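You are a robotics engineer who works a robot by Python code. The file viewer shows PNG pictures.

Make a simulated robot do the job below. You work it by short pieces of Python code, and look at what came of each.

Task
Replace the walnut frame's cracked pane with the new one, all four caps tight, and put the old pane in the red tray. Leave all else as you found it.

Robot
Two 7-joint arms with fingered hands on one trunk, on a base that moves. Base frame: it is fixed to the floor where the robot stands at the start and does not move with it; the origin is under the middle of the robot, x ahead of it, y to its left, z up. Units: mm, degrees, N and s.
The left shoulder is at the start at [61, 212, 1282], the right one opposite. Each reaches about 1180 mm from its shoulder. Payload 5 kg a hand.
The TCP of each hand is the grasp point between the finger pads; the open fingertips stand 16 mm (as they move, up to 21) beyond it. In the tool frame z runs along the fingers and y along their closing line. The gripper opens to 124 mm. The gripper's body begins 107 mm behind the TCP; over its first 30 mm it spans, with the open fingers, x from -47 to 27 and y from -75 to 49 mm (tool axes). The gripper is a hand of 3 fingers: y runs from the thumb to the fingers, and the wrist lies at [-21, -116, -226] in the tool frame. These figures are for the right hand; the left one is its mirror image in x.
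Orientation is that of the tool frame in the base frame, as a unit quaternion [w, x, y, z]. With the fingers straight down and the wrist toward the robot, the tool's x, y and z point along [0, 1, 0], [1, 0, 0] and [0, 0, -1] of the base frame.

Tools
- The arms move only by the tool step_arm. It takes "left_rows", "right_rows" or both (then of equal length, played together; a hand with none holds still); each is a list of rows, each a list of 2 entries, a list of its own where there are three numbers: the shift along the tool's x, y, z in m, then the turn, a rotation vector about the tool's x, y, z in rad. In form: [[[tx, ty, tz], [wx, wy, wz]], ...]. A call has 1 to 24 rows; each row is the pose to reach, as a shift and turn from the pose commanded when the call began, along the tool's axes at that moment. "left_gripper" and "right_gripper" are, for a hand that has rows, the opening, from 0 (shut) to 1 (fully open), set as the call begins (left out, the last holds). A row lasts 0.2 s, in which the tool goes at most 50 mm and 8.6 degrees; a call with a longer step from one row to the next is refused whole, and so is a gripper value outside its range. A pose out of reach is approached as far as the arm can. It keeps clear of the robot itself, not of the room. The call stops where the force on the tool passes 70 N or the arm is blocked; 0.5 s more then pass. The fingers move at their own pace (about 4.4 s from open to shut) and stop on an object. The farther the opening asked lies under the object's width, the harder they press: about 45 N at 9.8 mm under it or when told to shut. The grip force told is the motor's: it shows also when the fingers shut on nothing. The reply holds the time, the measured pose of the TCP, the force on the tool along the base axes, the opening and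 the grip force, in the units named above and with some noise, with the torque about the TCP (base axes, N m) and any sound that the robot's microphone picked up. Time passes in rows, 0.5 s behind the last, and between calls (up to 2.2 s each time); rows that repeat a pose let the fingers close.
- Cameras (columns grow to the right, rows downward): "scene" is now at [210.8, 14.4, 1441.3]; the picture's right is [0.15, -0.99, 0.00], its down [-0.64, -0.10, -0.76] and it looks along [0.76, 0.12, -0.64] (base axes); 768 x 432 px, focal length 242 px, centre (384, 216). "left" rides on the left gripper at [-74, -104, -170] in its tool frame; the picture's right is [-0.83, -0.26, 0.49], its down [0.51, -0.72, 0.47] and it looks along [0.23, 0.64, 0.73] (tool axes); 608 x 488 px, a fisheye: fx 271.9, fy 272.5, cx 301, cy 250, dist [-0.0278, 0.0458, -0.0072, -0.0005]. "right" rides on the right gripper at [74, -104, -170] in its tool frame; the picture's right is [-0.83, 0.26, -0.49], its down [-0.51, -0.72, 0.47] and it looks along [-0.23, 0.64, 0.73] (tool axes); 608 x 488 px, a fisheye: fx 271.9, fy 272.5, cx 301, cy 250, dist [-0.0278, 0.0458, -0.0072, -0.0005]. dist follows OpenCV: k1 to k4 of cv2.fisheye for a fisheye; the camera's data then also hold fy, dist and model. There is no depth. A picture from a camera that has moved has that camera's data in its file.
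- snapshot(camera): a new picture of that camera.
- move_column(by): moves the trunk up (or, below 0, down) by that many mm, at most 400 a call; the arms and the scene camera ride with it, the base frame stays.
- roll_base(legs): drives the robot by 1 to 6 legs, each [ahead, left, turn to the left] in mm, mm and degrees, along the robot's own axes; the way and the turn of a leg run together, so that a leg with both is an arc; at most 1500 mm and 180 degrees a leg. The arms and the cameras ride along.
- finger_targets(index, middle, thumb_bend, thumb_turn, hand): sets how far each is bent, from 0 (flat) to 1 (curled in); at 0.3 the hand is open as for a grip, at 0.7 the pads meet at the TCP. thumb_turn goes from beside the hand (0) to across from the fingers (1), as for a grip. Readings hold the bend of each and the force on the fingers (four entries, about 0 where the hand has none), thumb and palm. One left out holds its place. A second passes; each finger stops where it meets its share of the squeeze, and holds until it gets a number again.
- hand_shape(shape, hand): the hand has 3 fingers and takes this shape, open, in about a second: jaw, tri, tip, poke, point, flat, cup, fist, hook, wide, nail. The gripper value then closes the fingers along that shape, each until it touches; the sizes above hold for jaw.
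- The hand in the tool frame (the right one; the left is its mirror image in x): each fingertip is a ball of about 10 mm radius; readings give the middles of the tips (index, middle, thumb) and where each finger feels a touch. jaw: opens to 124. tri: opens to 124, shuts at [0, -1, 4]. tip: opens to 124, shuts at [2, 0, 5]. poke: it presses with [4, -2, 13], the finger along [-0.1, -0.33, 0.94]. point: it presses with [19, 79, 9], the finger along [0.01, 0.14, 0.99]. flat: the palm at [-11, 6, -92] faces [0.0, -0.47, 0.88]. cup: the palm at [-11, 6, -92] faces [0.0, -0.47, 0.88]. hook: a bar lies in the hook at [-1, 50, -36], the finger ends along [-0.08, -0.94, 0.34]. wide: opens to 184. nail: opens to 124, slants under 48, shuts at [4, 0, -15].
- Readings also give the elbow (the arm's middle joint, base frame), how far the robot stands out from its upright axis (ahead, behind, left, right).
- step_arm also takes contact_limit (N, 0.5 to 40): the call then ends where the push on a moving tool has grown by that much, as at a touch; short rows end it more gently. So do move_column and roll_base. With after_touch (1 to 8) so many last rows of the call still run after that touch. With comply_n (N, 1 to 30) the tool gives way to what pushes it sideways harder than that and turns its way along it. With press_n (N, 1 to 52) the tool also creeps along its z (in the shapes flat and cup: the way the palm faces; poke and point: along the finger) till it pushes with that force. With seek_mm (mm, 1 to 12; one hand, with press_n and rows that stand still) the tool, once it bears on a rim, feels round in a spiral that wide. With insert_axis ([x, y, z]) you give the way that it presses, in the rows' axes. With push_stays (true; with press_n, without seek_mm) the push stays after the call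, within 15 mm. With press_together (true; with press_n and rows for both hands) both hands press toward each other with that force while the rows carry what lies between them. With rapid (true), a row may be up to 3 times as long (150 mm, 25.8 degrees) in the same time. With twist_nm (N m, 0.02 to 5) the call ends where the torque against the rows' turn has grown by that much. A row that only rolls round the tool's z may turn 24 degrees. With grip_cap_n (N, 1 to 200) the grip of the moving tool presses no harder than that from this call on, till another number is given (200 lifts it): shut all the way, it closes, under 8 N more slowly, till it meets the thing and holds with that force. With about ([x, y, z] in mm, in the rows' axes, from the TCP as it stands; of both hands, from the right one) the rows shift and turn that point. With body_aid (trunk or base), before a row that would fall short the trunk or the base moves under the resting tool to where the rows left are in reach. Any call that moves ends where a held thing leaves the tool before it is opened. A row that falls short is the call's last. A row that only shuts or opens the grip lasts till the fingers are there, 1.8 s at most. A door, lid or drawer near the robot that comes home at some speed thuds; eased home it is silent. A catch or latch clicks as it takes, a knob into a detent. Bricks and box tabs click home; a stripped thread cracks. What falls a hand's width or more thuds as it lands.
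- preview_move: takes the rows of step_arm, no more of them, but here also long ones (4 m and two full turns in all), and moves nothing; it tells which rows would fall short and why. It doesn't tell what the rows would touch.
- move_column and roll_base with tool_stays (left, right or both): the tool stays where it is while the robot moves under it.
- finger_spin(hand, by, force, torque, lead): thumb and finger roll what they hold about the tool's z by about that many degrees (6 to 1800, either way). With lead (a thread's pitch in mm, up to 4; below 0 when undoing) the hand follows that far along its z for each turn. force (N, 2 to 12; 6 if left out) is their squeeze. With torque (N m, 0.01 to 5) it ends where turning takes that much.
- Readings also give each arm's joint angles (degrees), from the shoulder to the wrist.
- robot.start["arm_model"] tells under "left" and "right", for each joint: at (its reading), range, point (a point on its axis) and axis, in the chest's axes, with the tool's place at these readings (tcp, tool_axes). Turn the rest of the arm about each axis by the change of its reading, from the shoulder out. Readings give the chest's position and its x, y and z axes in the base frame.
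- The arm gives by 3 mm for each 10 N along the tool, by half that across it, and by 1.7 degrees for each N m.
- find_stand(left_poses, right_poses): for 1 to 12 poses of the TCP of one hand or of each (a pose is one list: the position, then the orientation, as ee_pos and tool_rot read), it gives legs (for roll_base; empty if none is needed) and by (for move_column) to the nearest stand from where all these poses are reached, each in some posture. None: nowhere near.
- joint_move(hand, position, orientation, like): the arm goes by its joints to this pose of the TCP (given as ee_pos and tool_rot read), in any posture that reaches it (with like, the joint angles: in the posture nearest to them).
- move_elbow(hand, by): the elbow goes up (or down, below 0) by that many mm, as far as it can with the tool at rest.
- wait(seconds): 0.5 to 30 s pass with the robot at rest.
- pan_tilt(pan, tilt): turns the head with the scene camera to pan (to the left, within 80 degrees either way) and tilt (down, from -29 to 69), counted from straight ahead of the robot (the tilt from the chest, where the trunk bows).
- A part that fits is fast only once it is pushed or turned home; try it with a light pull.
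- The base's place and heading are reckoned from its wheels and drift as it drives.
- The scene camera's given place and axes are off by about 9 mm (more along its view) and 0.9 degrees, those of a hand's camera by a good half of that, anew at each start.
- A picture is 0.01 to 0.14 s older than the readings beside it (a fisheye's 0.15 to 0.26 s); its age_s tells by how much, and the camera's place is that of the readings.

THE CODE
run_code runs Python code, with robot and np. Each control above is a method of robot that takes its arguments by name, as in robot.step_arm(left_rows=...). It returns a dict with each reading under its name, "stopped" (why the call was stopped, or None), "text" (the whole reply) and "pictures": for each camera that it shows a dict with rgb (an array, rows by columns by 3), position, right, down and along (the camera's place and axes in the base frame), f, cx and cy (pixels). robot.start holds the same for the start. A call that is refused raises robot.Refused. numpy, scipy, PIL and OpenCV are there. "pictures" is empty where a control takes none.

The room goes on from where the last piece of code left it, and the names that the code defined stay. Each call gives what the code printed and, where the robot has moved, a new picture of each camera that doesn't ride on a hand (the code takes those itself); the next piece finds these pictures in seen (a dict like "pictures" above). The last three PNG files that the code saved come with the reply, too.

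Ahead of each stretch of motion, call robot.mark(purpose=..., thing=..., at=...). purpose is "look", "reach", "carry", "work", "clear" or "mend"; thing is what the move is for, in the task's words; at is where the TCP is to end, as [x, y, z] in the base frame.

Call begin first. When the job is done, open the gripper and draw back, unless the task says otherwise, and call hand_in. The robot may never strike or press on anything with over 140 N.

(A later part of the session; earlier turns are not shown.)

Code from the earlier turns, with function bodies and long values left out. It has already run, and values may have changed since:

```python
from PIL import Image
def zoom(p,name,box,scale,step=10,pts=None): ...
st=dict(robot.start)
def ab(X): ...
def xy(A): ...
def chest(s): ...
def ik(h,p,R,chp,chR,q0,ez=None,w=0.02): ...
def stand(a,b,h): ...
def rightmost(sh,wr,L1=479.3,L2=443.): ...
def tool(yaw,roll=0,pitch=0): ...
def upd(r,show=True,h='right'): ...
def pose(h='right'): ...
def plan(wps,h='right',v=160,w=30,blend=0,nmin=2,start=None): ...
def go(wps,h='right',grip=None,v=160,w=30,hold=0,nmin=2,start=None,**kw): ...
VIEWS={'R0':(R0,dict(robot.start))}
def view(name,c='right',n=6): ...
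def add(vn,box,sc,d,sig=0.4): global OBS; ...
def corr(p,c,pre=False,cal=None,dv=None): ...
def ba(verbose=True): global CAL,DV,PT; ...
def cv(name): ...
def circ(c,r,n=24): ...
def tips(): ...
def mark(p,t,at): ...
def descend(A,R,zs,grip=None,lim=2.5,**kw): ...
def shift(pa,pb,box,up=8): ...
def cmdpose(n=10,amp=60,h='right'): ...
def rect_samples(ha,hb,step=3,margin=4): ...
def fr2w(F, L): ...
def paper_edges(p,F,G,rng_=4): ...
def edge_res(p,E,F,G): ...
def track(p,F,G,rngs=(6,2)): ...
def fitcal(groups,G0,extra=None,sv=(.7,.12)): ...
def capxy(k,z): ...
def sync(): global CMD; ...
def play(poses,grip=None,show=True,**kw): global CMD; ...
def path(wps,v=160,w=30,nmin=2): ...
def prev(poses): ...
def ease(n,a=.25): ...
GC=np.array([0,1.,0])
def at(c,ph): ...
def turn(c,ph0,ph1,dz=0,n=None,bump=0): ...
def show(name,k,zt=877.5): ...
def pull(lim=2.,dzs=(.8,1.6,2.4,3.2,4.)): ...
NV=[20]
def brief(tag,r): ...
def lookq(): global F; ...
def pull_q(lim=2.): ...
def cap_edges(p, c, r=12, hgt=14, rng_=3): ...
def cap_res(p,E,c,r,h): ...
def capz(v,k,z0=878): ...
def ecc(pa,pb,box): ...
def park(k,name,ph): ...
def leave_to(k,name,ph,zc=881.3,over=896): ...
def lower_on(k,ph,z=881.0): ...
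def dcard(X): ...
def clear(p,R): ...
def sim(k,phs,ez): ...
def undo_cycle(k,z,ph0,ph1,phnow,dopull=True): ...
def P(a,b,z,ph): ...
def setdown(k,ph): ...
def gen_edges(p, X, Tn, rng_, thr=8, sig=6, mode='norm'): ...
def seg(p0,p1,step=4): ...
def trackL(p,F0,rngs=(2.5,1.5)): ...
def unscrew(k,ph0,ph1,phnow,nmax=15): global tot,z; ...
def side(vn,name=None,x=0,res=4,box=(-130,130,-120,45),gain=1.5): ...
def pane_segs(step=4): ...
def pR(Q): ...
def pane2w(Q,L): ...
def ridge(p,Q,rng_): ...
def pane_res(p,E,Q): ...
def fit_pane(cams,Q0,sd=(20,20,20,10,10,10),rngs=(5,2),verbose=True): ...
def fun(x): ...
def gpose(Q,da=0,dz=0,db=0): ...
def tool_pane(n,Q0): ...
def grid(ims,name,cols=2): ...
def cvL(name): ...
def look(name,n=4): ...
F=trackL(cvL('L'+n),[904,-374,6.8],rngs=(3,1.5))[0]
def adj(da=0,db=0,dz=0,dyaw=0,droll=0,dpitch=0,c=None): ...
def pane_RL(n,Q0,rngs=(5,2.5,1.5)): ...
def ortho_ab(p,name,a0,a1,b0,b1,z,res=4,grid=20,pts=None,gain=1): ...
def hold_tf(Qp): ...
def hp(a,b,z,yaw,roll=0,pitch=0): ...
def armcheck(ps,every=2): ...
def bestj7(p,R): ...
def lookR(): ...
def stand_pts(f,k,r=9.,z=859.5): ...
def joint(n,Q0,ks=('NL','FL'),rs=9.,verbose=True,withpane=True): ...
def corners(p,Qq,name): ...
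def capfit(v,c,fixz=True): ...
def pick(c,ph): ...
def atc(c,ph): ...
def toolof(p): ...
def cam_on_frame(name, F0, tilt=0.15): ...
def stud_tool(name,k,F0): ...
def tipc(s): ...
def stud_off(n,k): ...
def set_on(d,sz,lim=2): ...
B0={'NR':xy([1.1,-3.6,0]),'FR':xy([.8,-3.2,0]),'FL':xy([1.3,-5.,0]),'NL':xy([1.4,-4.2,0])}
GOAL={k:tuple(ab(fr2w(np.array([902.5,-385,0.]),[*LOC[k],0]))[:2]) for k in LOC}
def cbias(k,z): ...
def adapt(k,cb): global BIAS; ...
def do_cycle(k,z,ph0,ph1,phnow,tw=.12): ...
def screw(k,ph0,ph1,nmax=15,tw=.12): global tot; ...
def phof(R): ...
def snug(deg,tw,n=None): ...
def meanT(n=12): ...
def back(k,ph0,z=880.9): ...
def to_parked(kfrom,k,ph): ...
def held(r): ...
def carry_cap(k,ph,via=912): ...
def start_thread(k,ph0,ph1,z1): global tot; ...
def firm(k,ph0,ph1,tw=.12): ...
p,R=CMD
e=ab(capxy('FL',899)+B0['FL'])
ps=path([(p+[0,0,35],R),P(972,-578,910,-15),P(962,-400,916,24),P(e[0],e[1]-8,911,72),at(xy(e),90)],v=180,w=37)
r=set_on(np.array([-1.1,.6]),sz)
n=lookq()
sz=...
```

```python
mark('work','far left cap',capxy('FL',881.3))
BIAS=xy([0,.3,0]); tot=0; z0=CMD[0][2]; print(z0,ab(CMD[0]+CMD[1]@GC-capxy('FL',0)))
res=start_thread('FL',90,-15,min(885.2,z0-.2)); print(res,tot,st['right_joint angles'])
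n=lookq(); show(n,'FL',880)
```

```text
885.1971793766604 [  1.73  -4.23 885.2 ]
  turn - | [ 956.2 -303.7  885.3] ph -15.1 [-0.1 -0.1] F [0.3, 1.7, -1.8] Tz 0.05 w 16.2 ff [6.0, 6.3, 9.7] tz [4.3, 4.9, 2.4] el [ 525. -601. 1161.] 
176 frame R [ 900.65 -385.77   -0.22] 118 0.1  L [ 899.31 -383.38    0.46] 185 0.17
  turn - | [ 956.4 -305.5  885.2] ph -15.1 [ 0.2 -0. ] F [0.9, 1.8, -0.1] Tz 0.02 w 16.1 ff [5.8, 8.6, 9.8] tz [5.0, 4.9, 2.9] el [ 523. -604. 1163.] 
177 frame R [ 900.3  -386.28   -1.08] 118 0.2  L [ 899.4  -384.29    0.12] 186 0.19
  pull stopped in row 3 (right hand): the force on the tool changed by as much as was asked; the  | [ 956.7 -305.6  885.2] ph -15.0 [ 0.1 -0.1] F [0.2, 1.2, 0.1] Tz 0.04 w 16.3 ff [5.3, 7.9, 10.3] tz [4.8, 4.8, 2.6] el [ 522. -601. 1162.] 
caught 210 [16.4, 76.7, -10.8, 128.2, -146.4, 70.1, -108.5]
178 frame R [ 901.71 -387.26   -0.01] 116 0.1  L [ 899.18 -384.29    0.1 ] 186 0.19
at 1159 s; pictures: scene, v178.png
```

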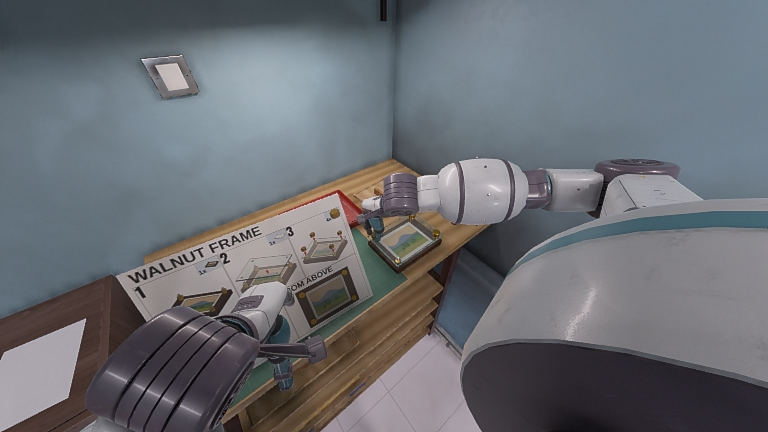

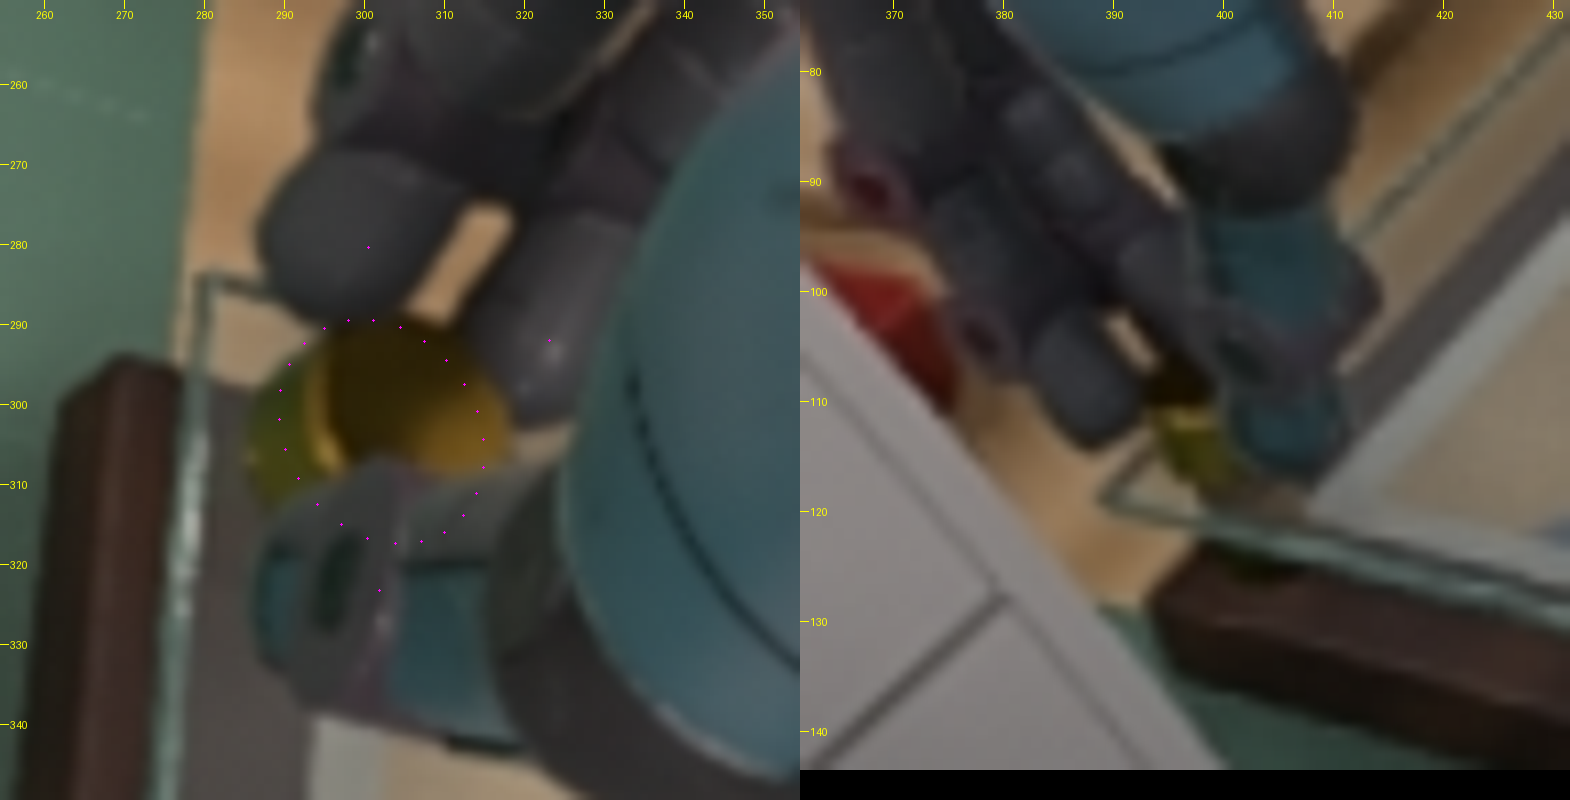

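```python
BIAS=xy([.4,.8,0])
res=screw('FL',90,-18,nmax=6); print(st['right_joint angles'])
```

```text
turn - | [ 957.5 -306.3  884.6] ph -18.1 [ 0.1 -0.2] F [1.5, 1.1, -0.1] Tz 0.05 w 15.6 ff [6.2, 6.8, 10.4] tz [4.8, 5.2, 3.9] el [ 524. -601. 1149.] 
179 frame R [ 901.17 -389.13   -1.01] 113 0.08  L [ 899.56 -385.37   -0.3 ] 186 0.1
== 318 on cap [ 957.   -303.67] bias [0.18 1.27] capz 879.96
  turn - | [ 957.9 -307.3  884.2] ph -17.8 [ 0.2 -0.2] F [1.1, 2.7, 0.0] Tz 0.06 w 17.1 ff [6.4, 6.1, 8.7] tz [4.6, 3.8, 2.4] el [ 527. -602. 1158.] 
180 frame R [ 901.79 -388.55   -0.94] 113 0.1  L [ 900.04 -385.75   -0.81] 186 0.19
== 426 on cap [ 958.2  -304.57] bias [-0.13  1.49] capz 879.4
  turn - | [ 958.6 -308.8  881.9] ph -17.9 [ 0.1 -0.2] F [2.9, -0.2, 0.5] Tz 0.04 w 18.4 ff [5.8, 7.3, 8.8] tz [3.7, 4.2, 3.6] el [ 521. -599. 1152.] 
181 frame R [ 901.41 -388.62   -2.  ] 114 0.11  L [ 900.15 -386.97   -1.1 ] 186 0.11
== 534 on cap [ 958.72 -306.08] bias [-0.19  1.49] capz 879.99
  turn - | [ 959.9 -309.2  883.4] ph -17.8 [ 0.2 -0.2] F [-0.6, 3.6, -1.2] Tz 0.06 w 17.2 ff [6.2, 6.1, 10.1] tz [4.3, 4.9, 3.2] el [ 524. -597. 1152.] 
182 frame R [ 902.47 -390.97   -1.72] 115 0.09  L [ 900.65 -387.1    -1.55] 185 0.2
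== 642 on cap [ 959.85 -306.67] bias [-0.44  1.44] capz 879.27
  turn - | [ 960.8 -310.   884.6] ph -18.0 [ 0.2 -0.1] F [1.1, 3.8, 0.3] Tz 0.02 w 17.2 ff [5.1, 6.8, 9.5] tz [3.2, 5.5, 2.8] el [ 521. -599. 1150.] 
183 frame R [ 901.53 -390.18   -2.54] 116 0.19  L [ 900.06 -388.24   -1.6 ] 185 0.12
== 750 on cap [ 959.33 -307.86] bias [-0.22  1.48] capz 878.81
  turn - | [ 959.9 -310.7  882.6] ph -17.8 [ 0.1 -0.1] F [1.8, 1.5, -0.2] Tz 0.04 w 15.6 ff [5.6, 5.7, 6.7] tz [5.4, 4.8, 2.7] el [ 526. -605. 1166.] 
184 frame R [ 902.2  -390.79   -2.16] 115 0.22  L [ 899.85 -389.11   -1.67] 185 0.15
== 858 on cap [ 959.22 -308.81] bias [-0.14  1.49] capz 878.21
[17.7, 76.9, -12.2, 127.7, -147.0, 71.3, -105.9]
at 1224 s; pictures: scene
```

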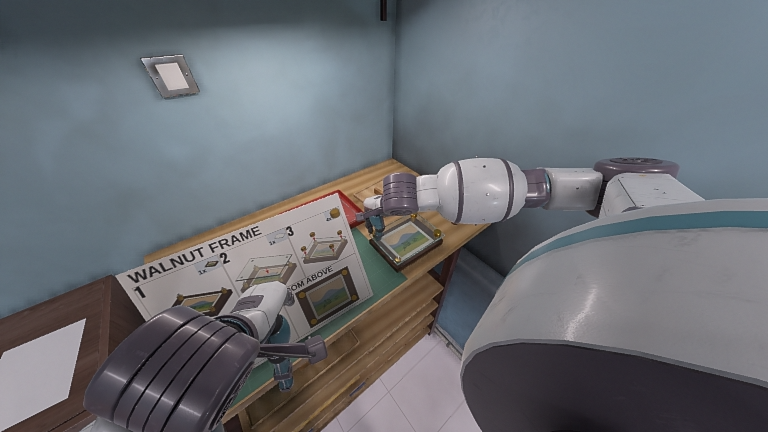

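```python
B0['FL']=xy([1.3,-3.9,0])
res=screw('FL',90,-18,nmax=6); print(st['right_joint angles'])
```

```text
turn - | [ 958.5 -311.1  882.2] ph -17.7 [0. 0.] F [1.7, -0.1, -0.1] Tz 0.01 w 15.2 ff [5.5, 9.7, 10.7] tz [4.4, 4.2, 3.2] el [ 524. -602. 1158.] 
185 frame R [ 899.73 -392.71   -1.79] 116 0.1  L [ 897.6  -391.06   -1.33] 187 0.11
== 966 on cap [ 956.49 -310.41] bias [0.49 1.42] capz 877.11
  turn - | [ 955.7 -313.   882.2] ph -17.7 [ 0.2 -0.1] F [0.0, -0.5, 0.0] Tz 0.04 w 16.0 ff [6.6, 6.0, 10.5] tz [5.2, 4.7, 2.6] el [ 528. -606. 1177.] 
186 frame R [ 900.75 -393.46   -1.98] 114 0.2  L [ 897.7  -390.72   -1.23] 187 0.19
== 1074 on cap [ 956.44 -309.96] bias [0.56 1.39] capz 878.0
  turn - | [ 956.4 -313.4  881.9] ph -18.1 [ 0.2 -0.3] F [1.3, 0.0, -0.2] Tz 0.04 w 14.4 ff [6.3, 6.4, 7.9] tz [4.9, 4.5, 4.6] el [ 525. -604. 1173.] 
187 frame R [ 899.7  -394.39   -1.19] 114 0.17  L [ 897.37 -390.94   -1.07] 186 0.16
== 1182 on cap [ 955.89 -310.02] bias [0.68 1.34] capz 878.58
  turn - | [ 955.4 -312.2  881. ] ph -18.1 [-0.  -0.2] F [1.2, -0.2, -0.9] Tz 0.0 w 13.8 ff [4.9, 6.0, 8.0] tz [4.0, 4.7, 4.4] el [ 522. -604. 1170.] 
188 frame R [ 897.88 -393.72   -1.01] 113 0.1  L [ 896.18 -390.72   -0.6 ] 187 0.19
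== 1290 on cap [ 954.03 -309.32] bias [1.1  1.02] capz 877.25
  turn - | [ 954.6 -312.3  880.1] ph -18.0 [ 0.1 -0.5] F [0.2, 2.0, -0.3] Tz 0.04 w 14.6 ff [7.6, 6.1, 10.3] tz [4.7, 4.7, 3.7] el [ 524. -605. 1179.] 
189 frame R [ 897.37 -393.83   -0.85] 113 0.09  L [ 896.17 -390.58   -0.52] 186 0.19
== 1398 on cap [ 953.91 -309.1 ] bias [1.14 0.97] capz 877.75
  turn - | [ 955.1 -312.5  880.1] ph -17.9 [ 0.1 -0.1] F [1.2, 1.4, 0.0] Tz 0.08 w 18.5 ff [7.5, 5.4, 9.4] tz [5.5, 4.7, 3.4] el [ 524. -603. 1173.] 
190 frame R [ 897.37 -393.81   -1.79] 114 0.22  L [ 896.32 -390.89   -1.02] 187 0.11
== 1506 on cap [ 954.77 -309.92] bias [0.88 1.22] capz 876.84
[16.6, 77.9, -12.2, 128.1, -147.2, 70.6, -104.5]
at 1288 s; pictures: scene
```

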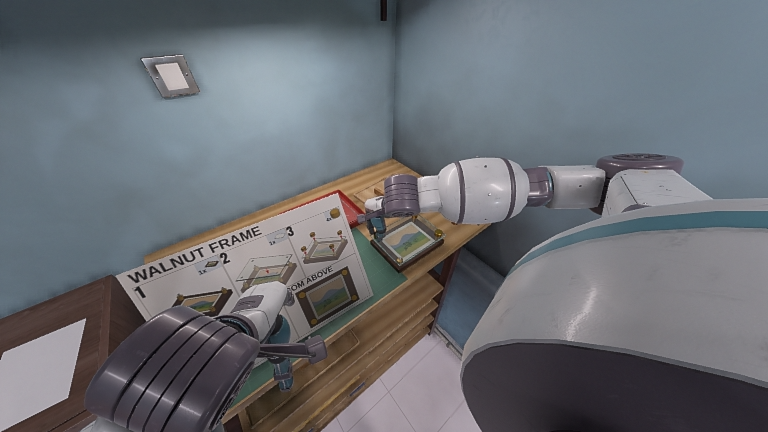

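```python
def tighten(k,ph0,first,phmin):
    global tot
    r,c=back(k,ph0,881.0)
    if r['stopped']: return
    F0=F.copy()
    r=play([CMD]*3+turn(c,ph0,ph0-first,n=int(min(21,first/3+2))),grip=0,grip_cap_n=20,twist_nm=.19,show=False); brief('firm',r); lookq()
    for i in range(3):
        ph=phof(CMD[1]); T=st['right_torque'][2]; print('  total',round(tot+ph0-ph),'T',T,'frame turned',round(F[2]-F0[2],1))
        if r['stopped'] or T>=.18 or F[2]-F0[2]<-2.5 or ph-18<phmin: break
        r=snug(18,max(.06,.21-T)); lookq()
    tot+=ph0-phof(CMD[1]); print('total',round(tot),st['right_torque'],'frame turned',round(F[2]-F0[2],1))
tighten('FL',88,48,-18)
```

```text
firm - | [ 955.  -313.4  880. ] ph 40.2 [-0.1 -0.3] F [-1.6, 3.2, -0.5] Tz 0.06 w 16.3 ff [12.6, 14.8, 16.0] tz [4.5, 4.0, 2.8] el [ 655. -532. 1462.] 
191 frame R [ 900.22 -393.04   -2.22] 119 0.07  L [ 897.74 -389.05   -1.93] 187 0.23
  total 1554 T 0.06 frame turned -0.9
  snug - | [ 954.6 -313.4  880.2] ph 22.3 [-0.1 -0.2] F [1.5, 1.6, -0.9] Tz 0.1 w 15.8 ff [10.9, 18.1, 17.2] tz [4.0, 3.8, 1.9] el [ 568. -599. 1357.] 
[0.03, -0.05, 0.1] [[11.3, 13.7, 3.6], [-10.8, 21.3, 3.5], [-1.5, -15.8, 2.8]] []
192 frame R [ 899.25 -394.31   -3.21] 123 0.2  L [ 897.73 -391.22   -3.15] 187 0.21
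  total 1572 T 0.1 frame turned -2.1
  snug - | [ 955.7 -312.1  881.5] ph 4.4 [ 0.  -0.3] F [1.2, 2.4, 0.5] Tz 0.06 w 15.2 ff [0.1, 13.4, 11.3] tz [None, 4.7, 3.9] el [ 540. -614. 1288.] 
[0.02, -0.02, 0.06] [[11.6, 11.2, 4.2], [-12.5, 20.2, 4.6], [-0.5, -14.9, 2.5]] []
193 frame R [ 895.76 -397.93   -4.2 ] 131 0.11  L [ 894.62 -394.91   -3.74] 187 0.11
  total 1590 T 0.06 frame turned -2.7
total 1590 [0.02, -0.02, 0.06] frame turned -2.7
at 1306 s; pictures: scene
```

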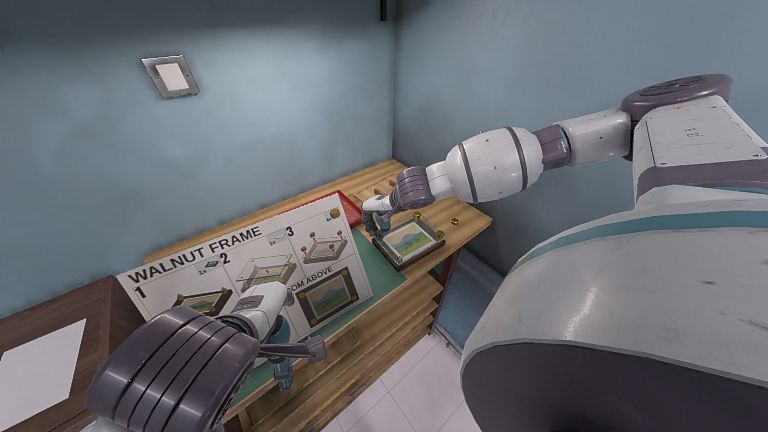

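```python
n=str(NV[0]); show(n,'FL',876.5)
ims=[]
for nm in ('171','190','191','192','193'):
    p=VIEWS['R'+nm][0]; ims.append(Image.fromarray(np.clip(p['rgb'][255:345,265:345]*1.5,0,255).astype(np.uint8)).resize((560,630),Image.LANCZOS))
grid(ims,'a.png',3)
print(stud_tool('R'+n,'FL',F)[:3], capz('R'+n,'FL',877))
```

```text
(array([-8.95,  5.08,  8.2 ]), 131, np.float64(0.01)) [875.22   0.69  11.94  13.99 868.22  22.  ]
at 1306 s; pictures: v193.png, a.png
```

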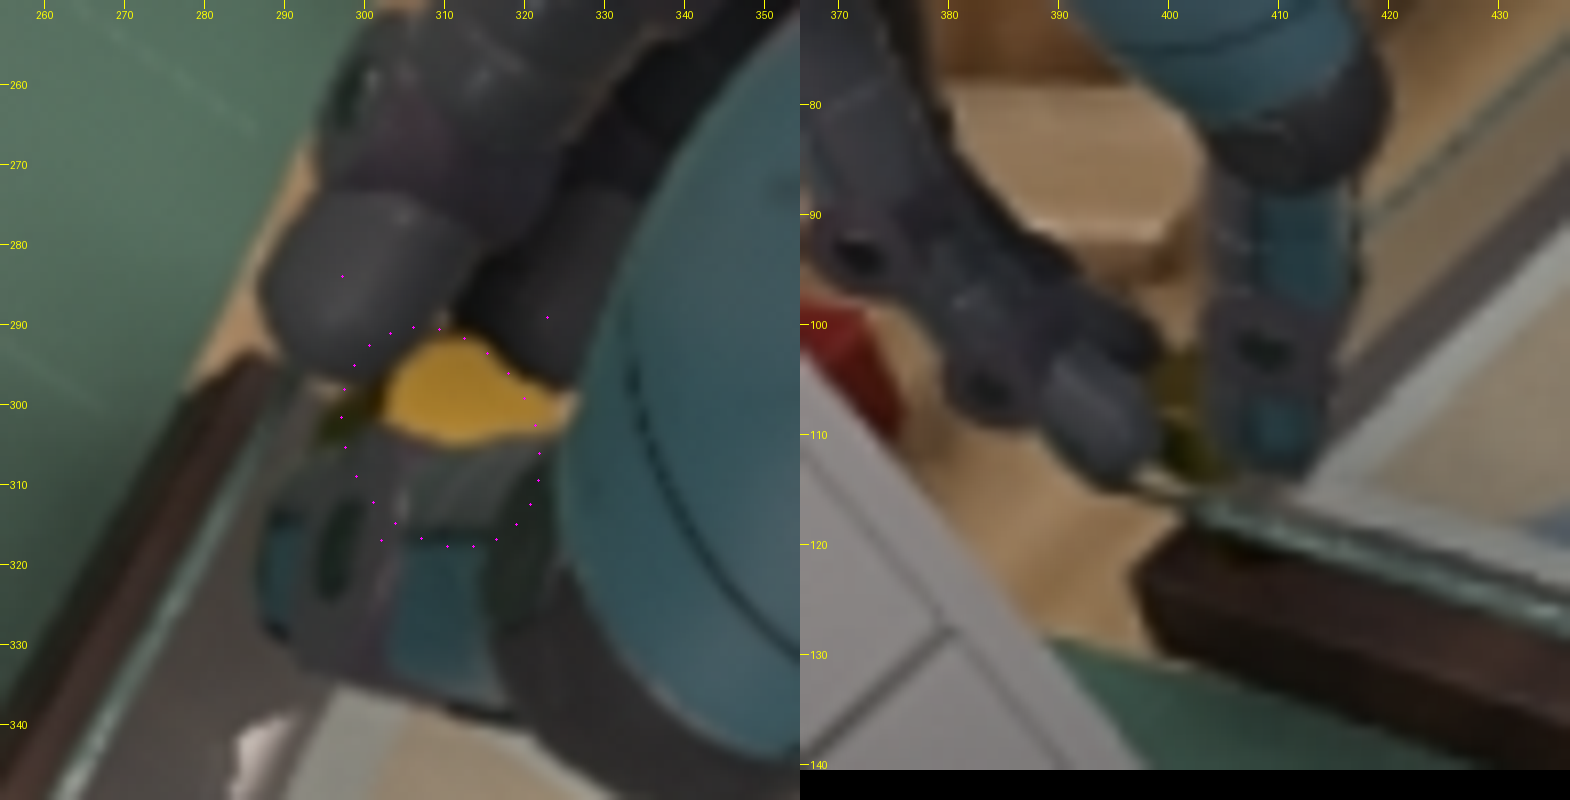

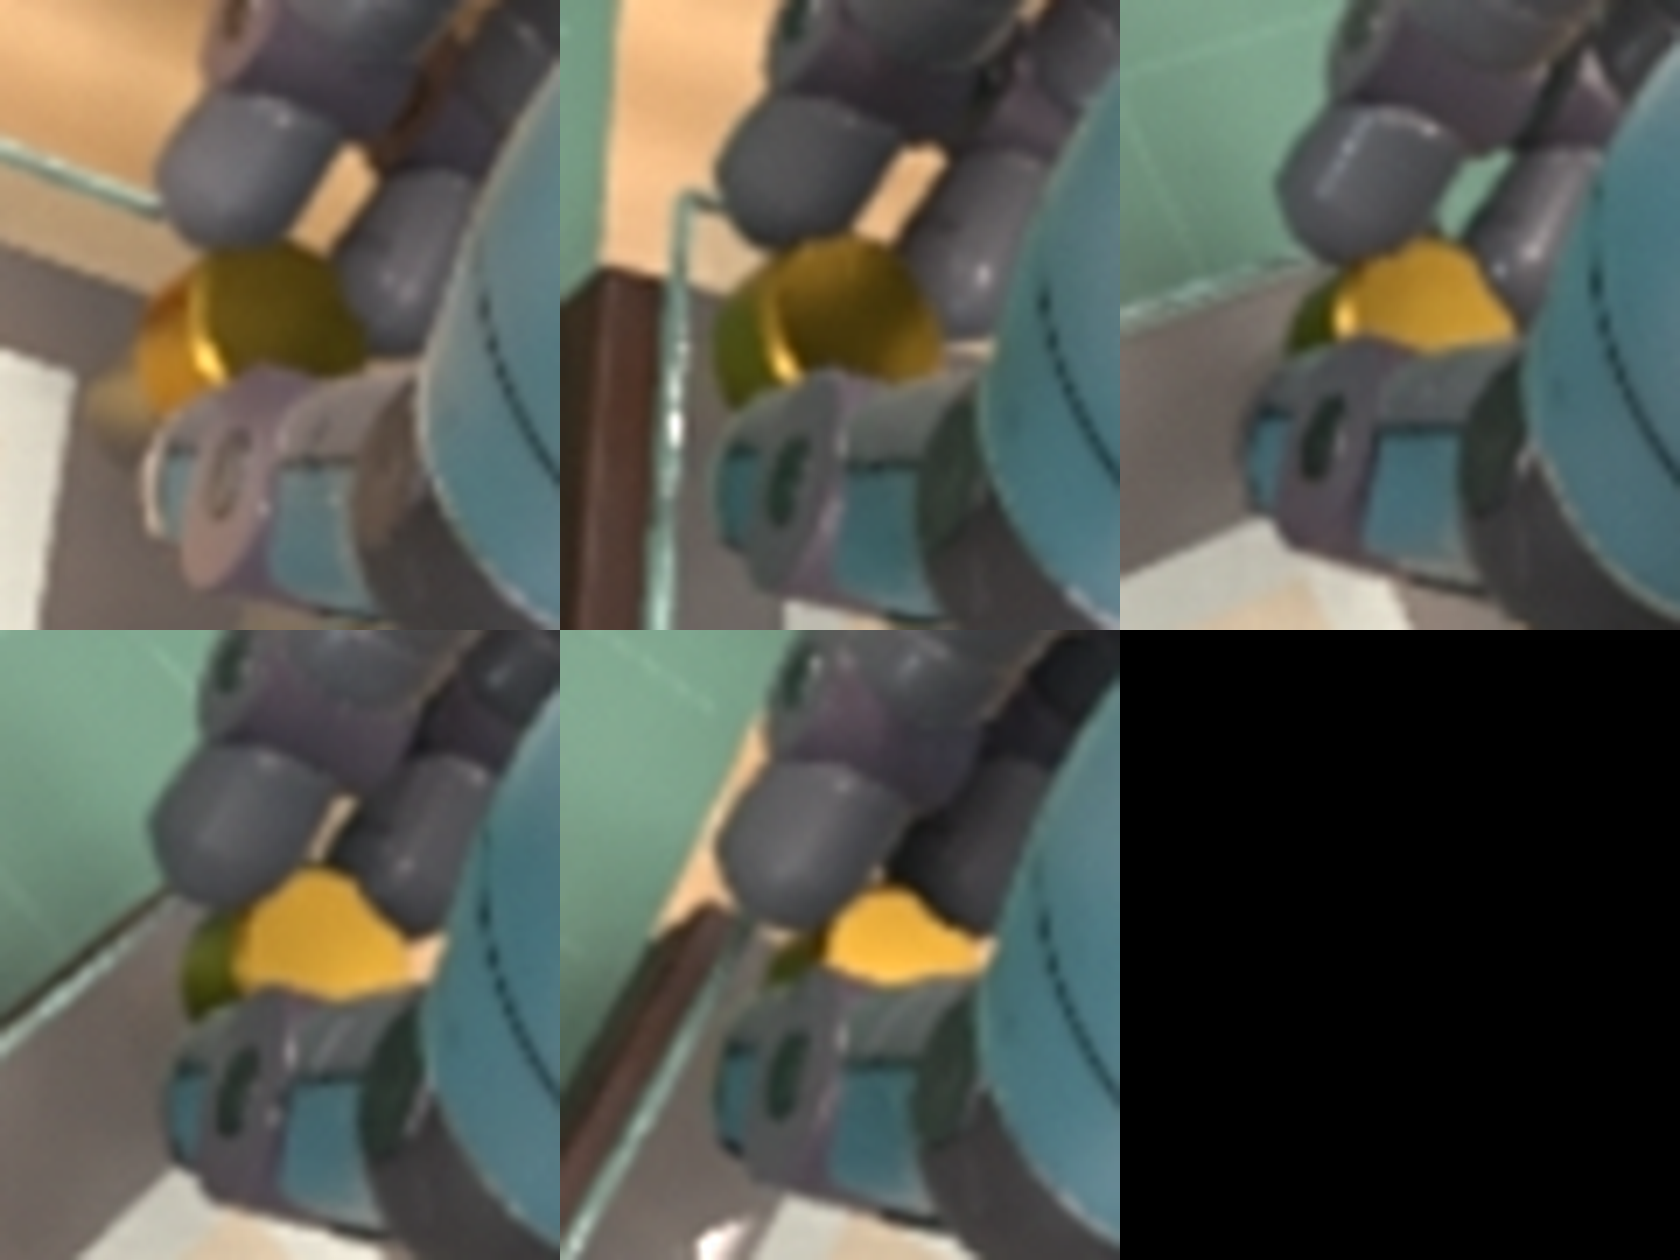

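```python
t,R=CMD; cnew=t+R@np.array([-7.8,1.3+1,0]); print(ab(cnew-capxy('FL',0)))
mark('mend','far left cap',capxy('FL',881))
BIAS=np.zeros(3); B0['FL']=np.r_[(cnew-capxy('FL',0))[:2],0]*.6+xy([1.3,-3.6,0])*.4
c=cbias('FL',880.8)
r=play([CMD]*2+path([at(c+[0,0,1.2],14),at(c,20)],v=25,w=25,nmin=5),grip=31/124,show=False); brief('recentre',r)
n=lookq(); print(stud_tool('R'+n,'FL',F)[:3]); show(n,'FL',876.5)
```

```text
[  1.94  -3.49 881.  ]
  recentre - | [ 957.2 -321.4  880.8] ph 20.0 [-0.1 -0. ] F [-0.1, 0.9, -0.1] Tz 0.0 w 31.6 ff [0.0, 0.1, 0.0] tz [] el [ 564. -601. 1360.] 
194 frame R [ 898.34 -397.96   -3.61] 114 0.1  L [ 894.03 -395.74   -4.  ] 183 0.2
(array([-2.03,  4.12,  7.86]), 114, np.float64(0.08))
at 1309 s; pictures: scene, v194.png
```

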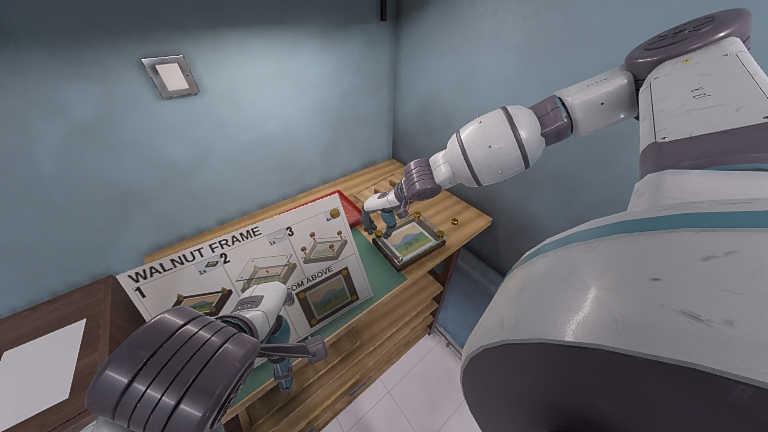

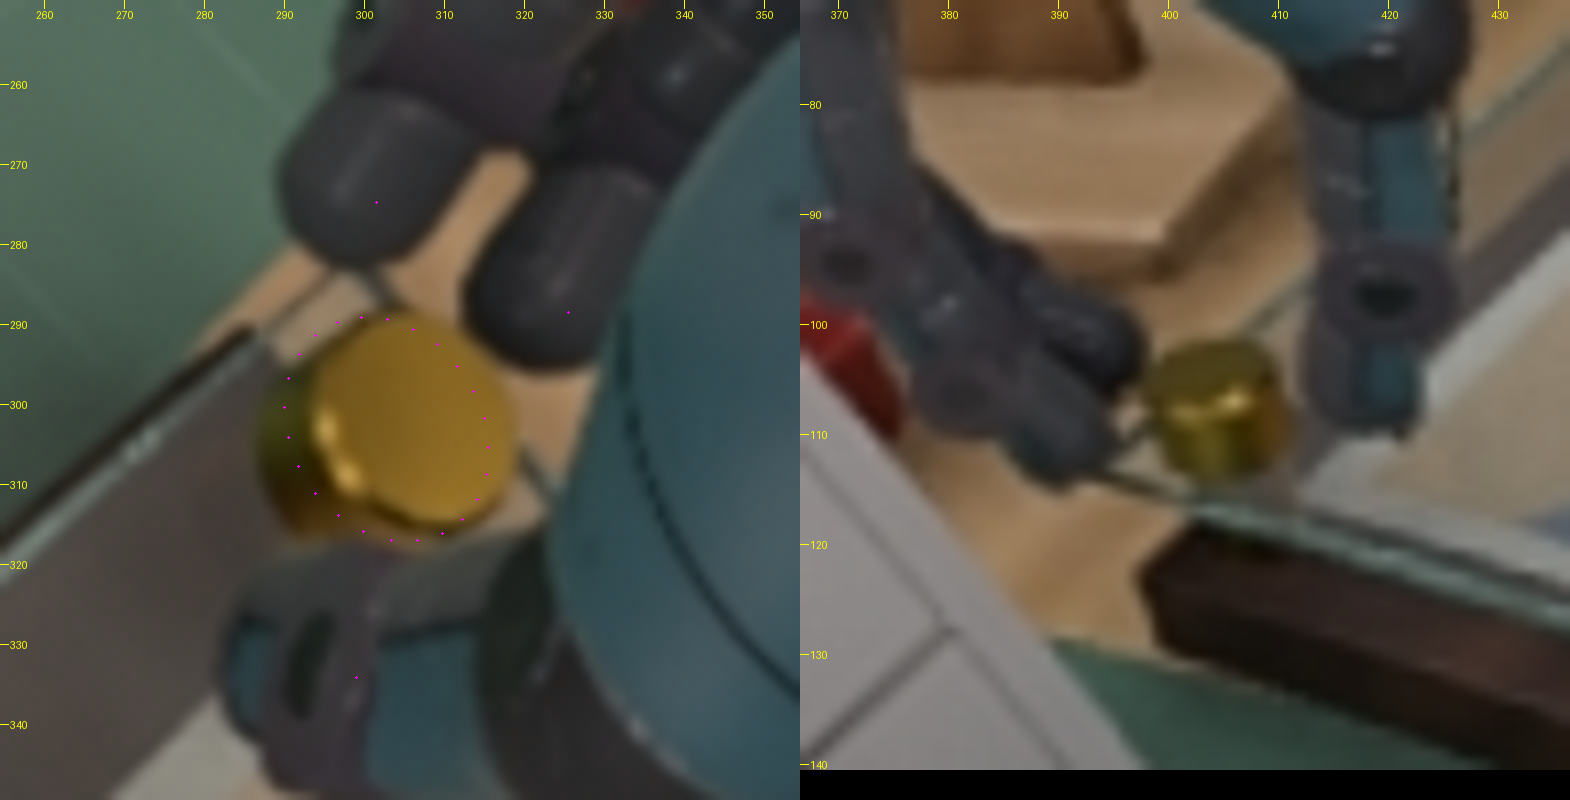

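```python
mark('work','far left cap',capxy('FL',881))
def last_stroke(dx=0,dy=0,deg=30,tw=.18):
    p,R=CMD; c=p+R@(GC+[dx,dy,0]); ph=phof(R); ps=turn(c,ph,ph-deg,n=14)
    ps=[(q+Rr@[-1.2*s,0,0],Rr) for (q,Rr),s in zip(ps,ease(14))]
    F0=F.copy()
    r=play([at(c,ph)]*3+ps,grip=0,grip_cap_n=20,twist_nm=tw,show=False); brief('final',r); print('turned',round(ph-phof(CMD[1]),1),st['right_torque'],st['right_fingertips'])
    n=lookq(); print('frame moved',F-F0); return r,n
r,n=last_stroke(-1.2,.2); print(stud_tool('R'+n,'FL',F)[:3]); show(n,'FL',876.5)
```

```text
final stopped in row 15 (right hand): the torque grew by the amount asked; the commanded pose is | [ 957.6 -322.3  881.6] ph -5.5 [-0.1 -0.2] F [0.5, 1.6, -0.3] Tz 0.14 w 15.3 ff [12.4, 10.8, 16.0] tz [5.4, 4.0, 4.2] el [ 535. -617. 1264.] 
turned 25.8 [0.0, 0.03, 0.14] [[13.0, 14.3, 4.7], [-14.4, 15.9, 4.5], [-0.3, -18.4, 2.8]]
195 frame R [ 894.71 -399.61   -5.87] 130 0.22  L [ 892.97 -396.69   -5.31] 187 0.17
frame moved [-1.06 -0.96 -1.3 ]
(array([-1.35,  4.29,  8.49]), 130, np.float64(0.09))
at 1313 s; pictures: scene, v195.png
```

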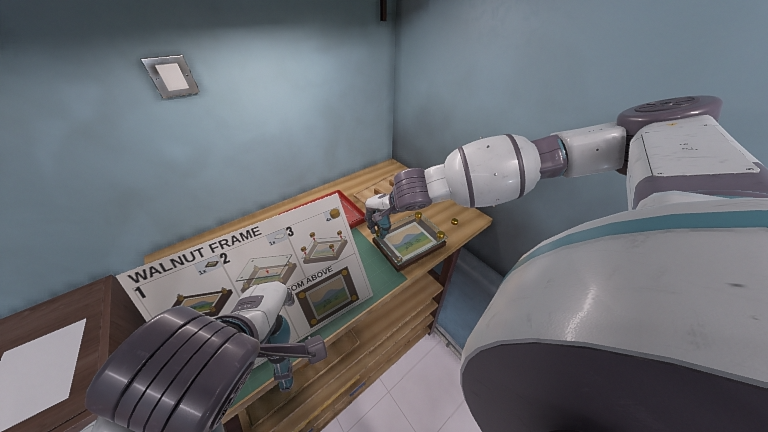

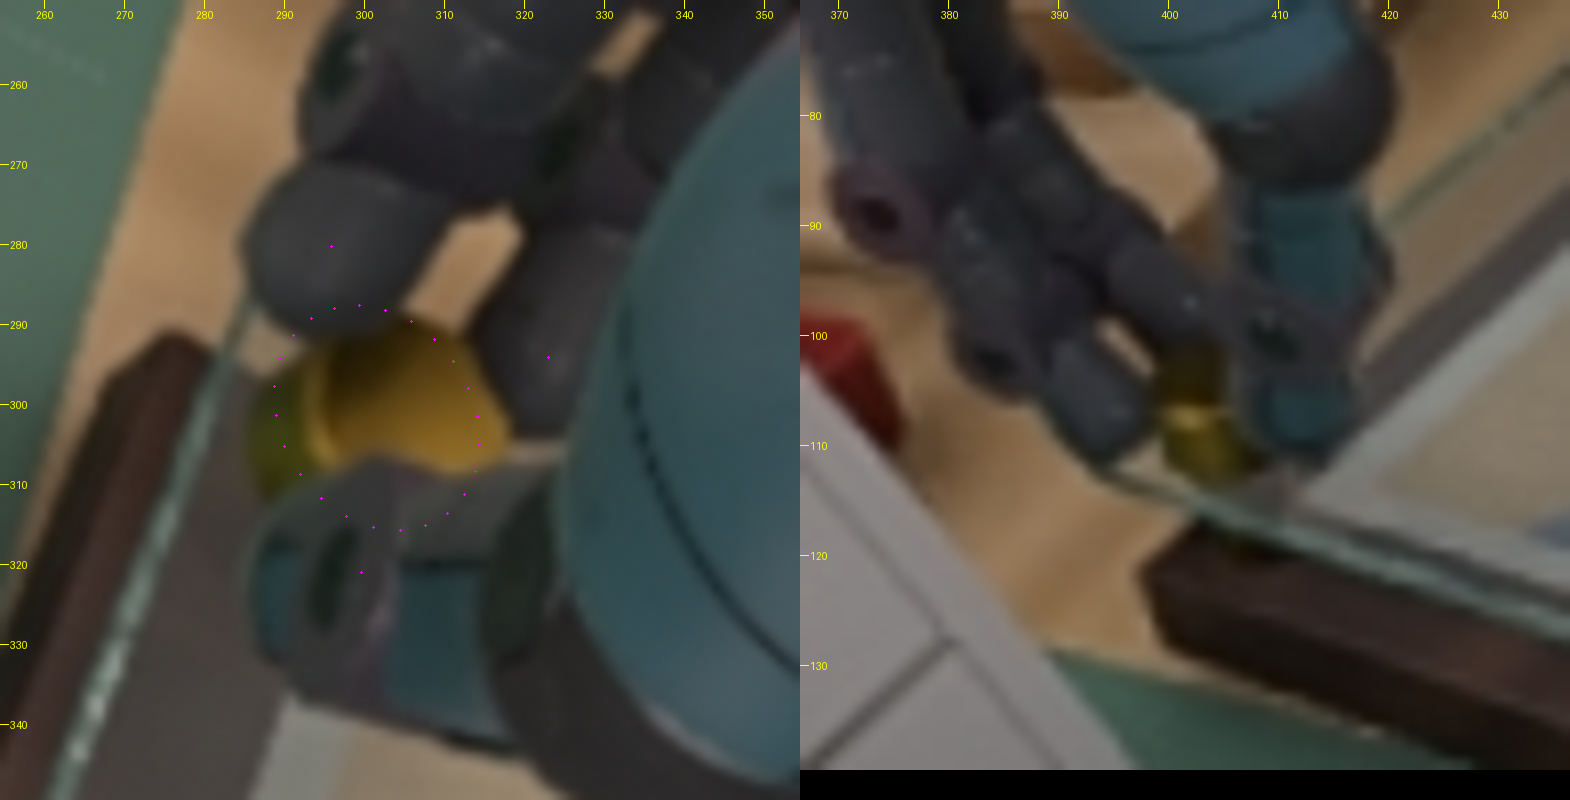

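```python
F0=F.copy(); r=snug(13,.09); n=lookq(); print(F-F0, stud_tool('R'+n,'FL',F)[:3])
```

```text
snug - | [ 958.5 -321.   882.2] ph -18.4 [ 0.2 -0.3] F [1.4, 2.1, 0.6] Tz 0.14 w 16.3 ff [12.2, 14.6, 15.7] tz [4.1, 4.6, 3.4] el [ 526. -606. 1190.] 
[-0.02, -0.01, 0.14] [[11.3, 12.4, 4.1], [-13.9, 17.9, 4.7], [0.2, -17.0, 1.4]] []
196 frame R [ 892.7  -397.17   -7.13] 123 0.22  L [ 892.43 -397.48   -5.61] 187 0.19
[-0.54 -0.79 -0.3 ] (array([-3.44,  4.44,  8.07]), 122, np.float64(0.09))
at 1316 s; pictures: scene
```

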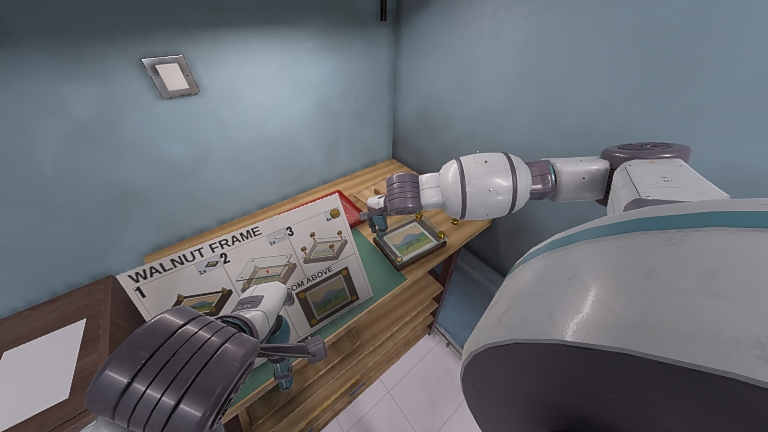

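```python
c=to_parked('FL','NL',-20)
for ph in (-75,-66,-55,-40,0,30,40): print(ph,clear(*at(capxy('NL',882)+B0['NL'],ph)),clear(*at(xy([*GOAL['NL'],882])+B0['NL'],ph))['cam'])
print(st['right_joint angles'])
Image.fromarray(VIEWS['R'+str(NV[0])][0]['rgb']).resize((1216,976),Image.BICUBIC).save('b.png')
```

```text
off - | [ 957.4 -322.7  904.7] ph -18.5 [ 0.1 -0.2] F [0.9, -0.5, -0.1] Tz -0.01 w 33.8 ff [0.0, 0.1, 0.0] tz [] el [ 526. -610. 1219.] 
14 every row is in reach
  over - | [ 865.9 -604.2  864.6] ph -19.8 [0.  0.2] F [0.1, 0.7, 0.4] Tz 0.02 w 33.4 ff [0.0, 0.0, 0.0] tz [] el [ 458. -604. 1426.] 
[ 865.21 -602.08  835.  ] 56 0.3
-75 {'cam': 52, 'camback': 60, 'wr7': 140, 'wr6': 162, 'body': 130, 'knuck': 163} 51
-66 {'cam': 70, 'camback': 79, 'wr7': 155, 'wr6': 177, 'body': 131, 'knuck': 160} 68
-55 {'cam': 91, 'camback': 102, 'wr7': 172, 'wr6': 194, 'body': 131, 'knuck': 154} 90
-40 {'cam': 119, 'camback': 133, 'wr7': 194, 'wr6': 215, 'body': 131, 'knuck': 146} 118
0 {'cam': 186, 'camback': 204, 'wr7': 241, 'wr6': 258, 'body': 132, 'knuck': 117} 183
30 {'cam': 227, 'camback': 245, 'wr7': 260, 'wr6': 275, 'body': 132, 'knuck': 95} 222
40 {'cam': 238, 'camback': 257, 'wr7': 263, 'wr6': 276, 'body': 132, 'knuck': 90} 233
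[45.3, 111.9, -70.0, 112.1, -151.4, 19.5, -88.5]
at 1322 s; pictures: scene, a.png, b.png
```

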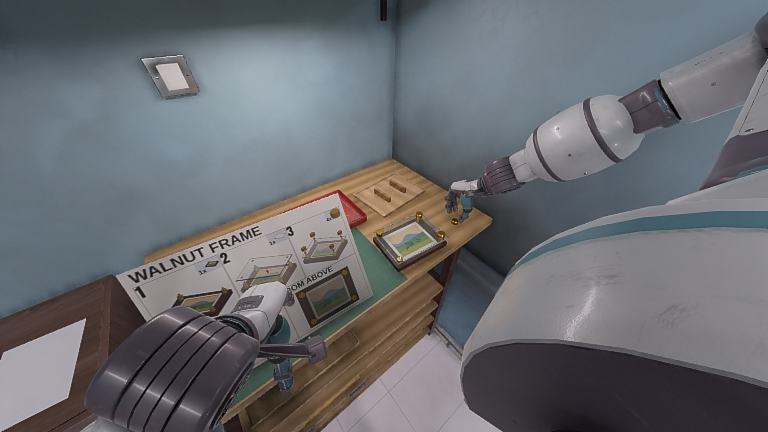

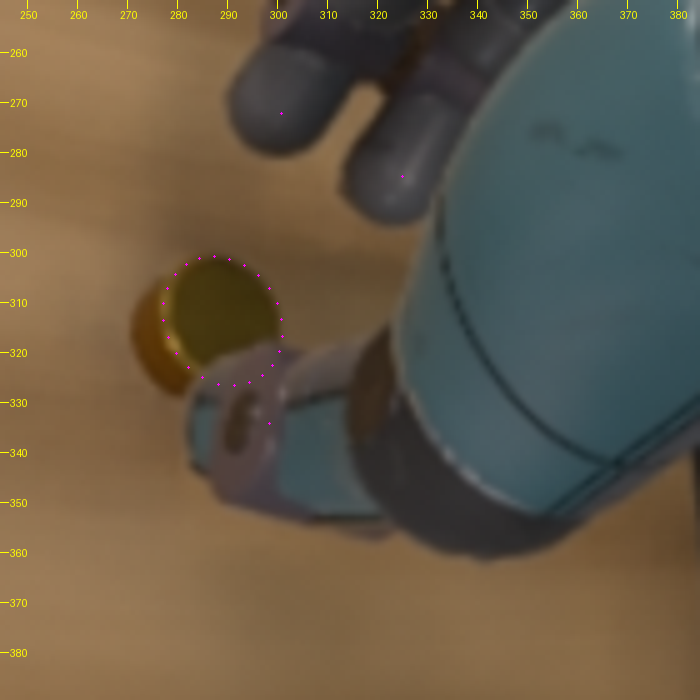

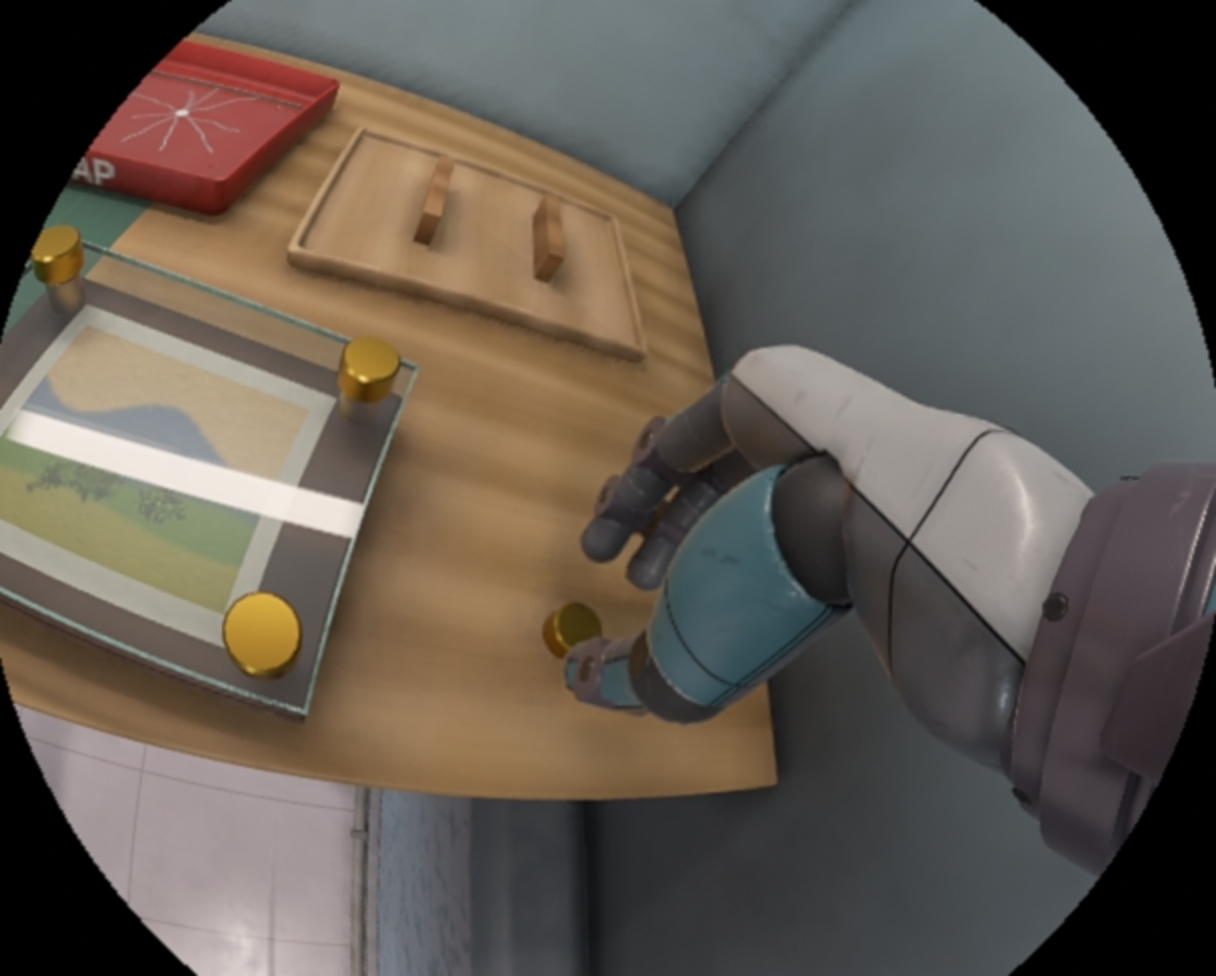

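```python
r=pick(c,-20); ok=held(r); print(ok)
n=lookq()
cg,ne,m=capfit('R'+n,np.r_[pose()[0][:2],835]); t,R=pose(); print(ab(cg),ne,m,R.T@(cg-t))
B0['NL']=xy([1.4,-3.6,0])
if ok:
    r=carry_cap('NL',30,via=914); n=lookq(); print(st['right_joint angles'])
    try: d,sz=stud_off(n,'NL')
    except Exception as ex: print(ex)
    show(n,'NL',pose()[0][2]-3.3)
Image.fromarray(VIEWS['R'+n][0]['rgb']).resize((1216,976),Image.BICUBIC).save('b.png')
```

```text
down - | [ 864.  -603.6  838.3] ph -20.0 [0.  0.2] F [0.3, -0.8, -0.1] Tz 0.02 w 30.6 ff [0.1, 0.0, 0.0] tz [] el [ 463. -612. 1398.] 
  grip - | [ 863.9 -603.7  838.4] ph -20.0 [0.  0.2] F [0.15, 0.11, 0.13] Tz 0.01 w 15.3 ff [3.6, 5.7, 8.6] tz [4.4, 5.6, 3.6] el [ 458. -612. 1400.] 
[[12.0, 14.6, 4.7], [-12.3, 17.5, 5.0], [0.9, -18.3, 2.6]] [[6.8, 9.9, 4.4], [-9.3, 10.7, 5.6], [0.4, -11.2, 3.6]]
True
198 frame R [ 894.64 -401.05   -5.75] 108 0.19  L [ 892.51 -397.75   -5.65] 187 0.2
[ 863.65 -601.77  835.  ] 37 0.32 [ 1.68 -0.9   3.4 ]
19 every row is in reach 234
  over - | [ 845.2 -315.1  899. ] ph 29.9 [ 0.3 -0. ] F [0.6, -0.1, -0.7] Tz 0.01 w 15.0 ff [2.6, 6.2, 8.5] tz [5.3, 4.6, 4.7] el [ 507. -598. 1427.] 
199 frame R [ 893.45 -398.98   -5.76] 61 0.05  L [ 892.61 -398.14   -5.79] 168 0.2
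[30.3, 110.5, -47.4, 132.7, -142.0, 15.0, -127.6]
stud in tool [ 0.9  4.1 26.5] off [1.8 0.4] 60 0.0
at 1330 s; pictures: scene, v199.png, b.png
```

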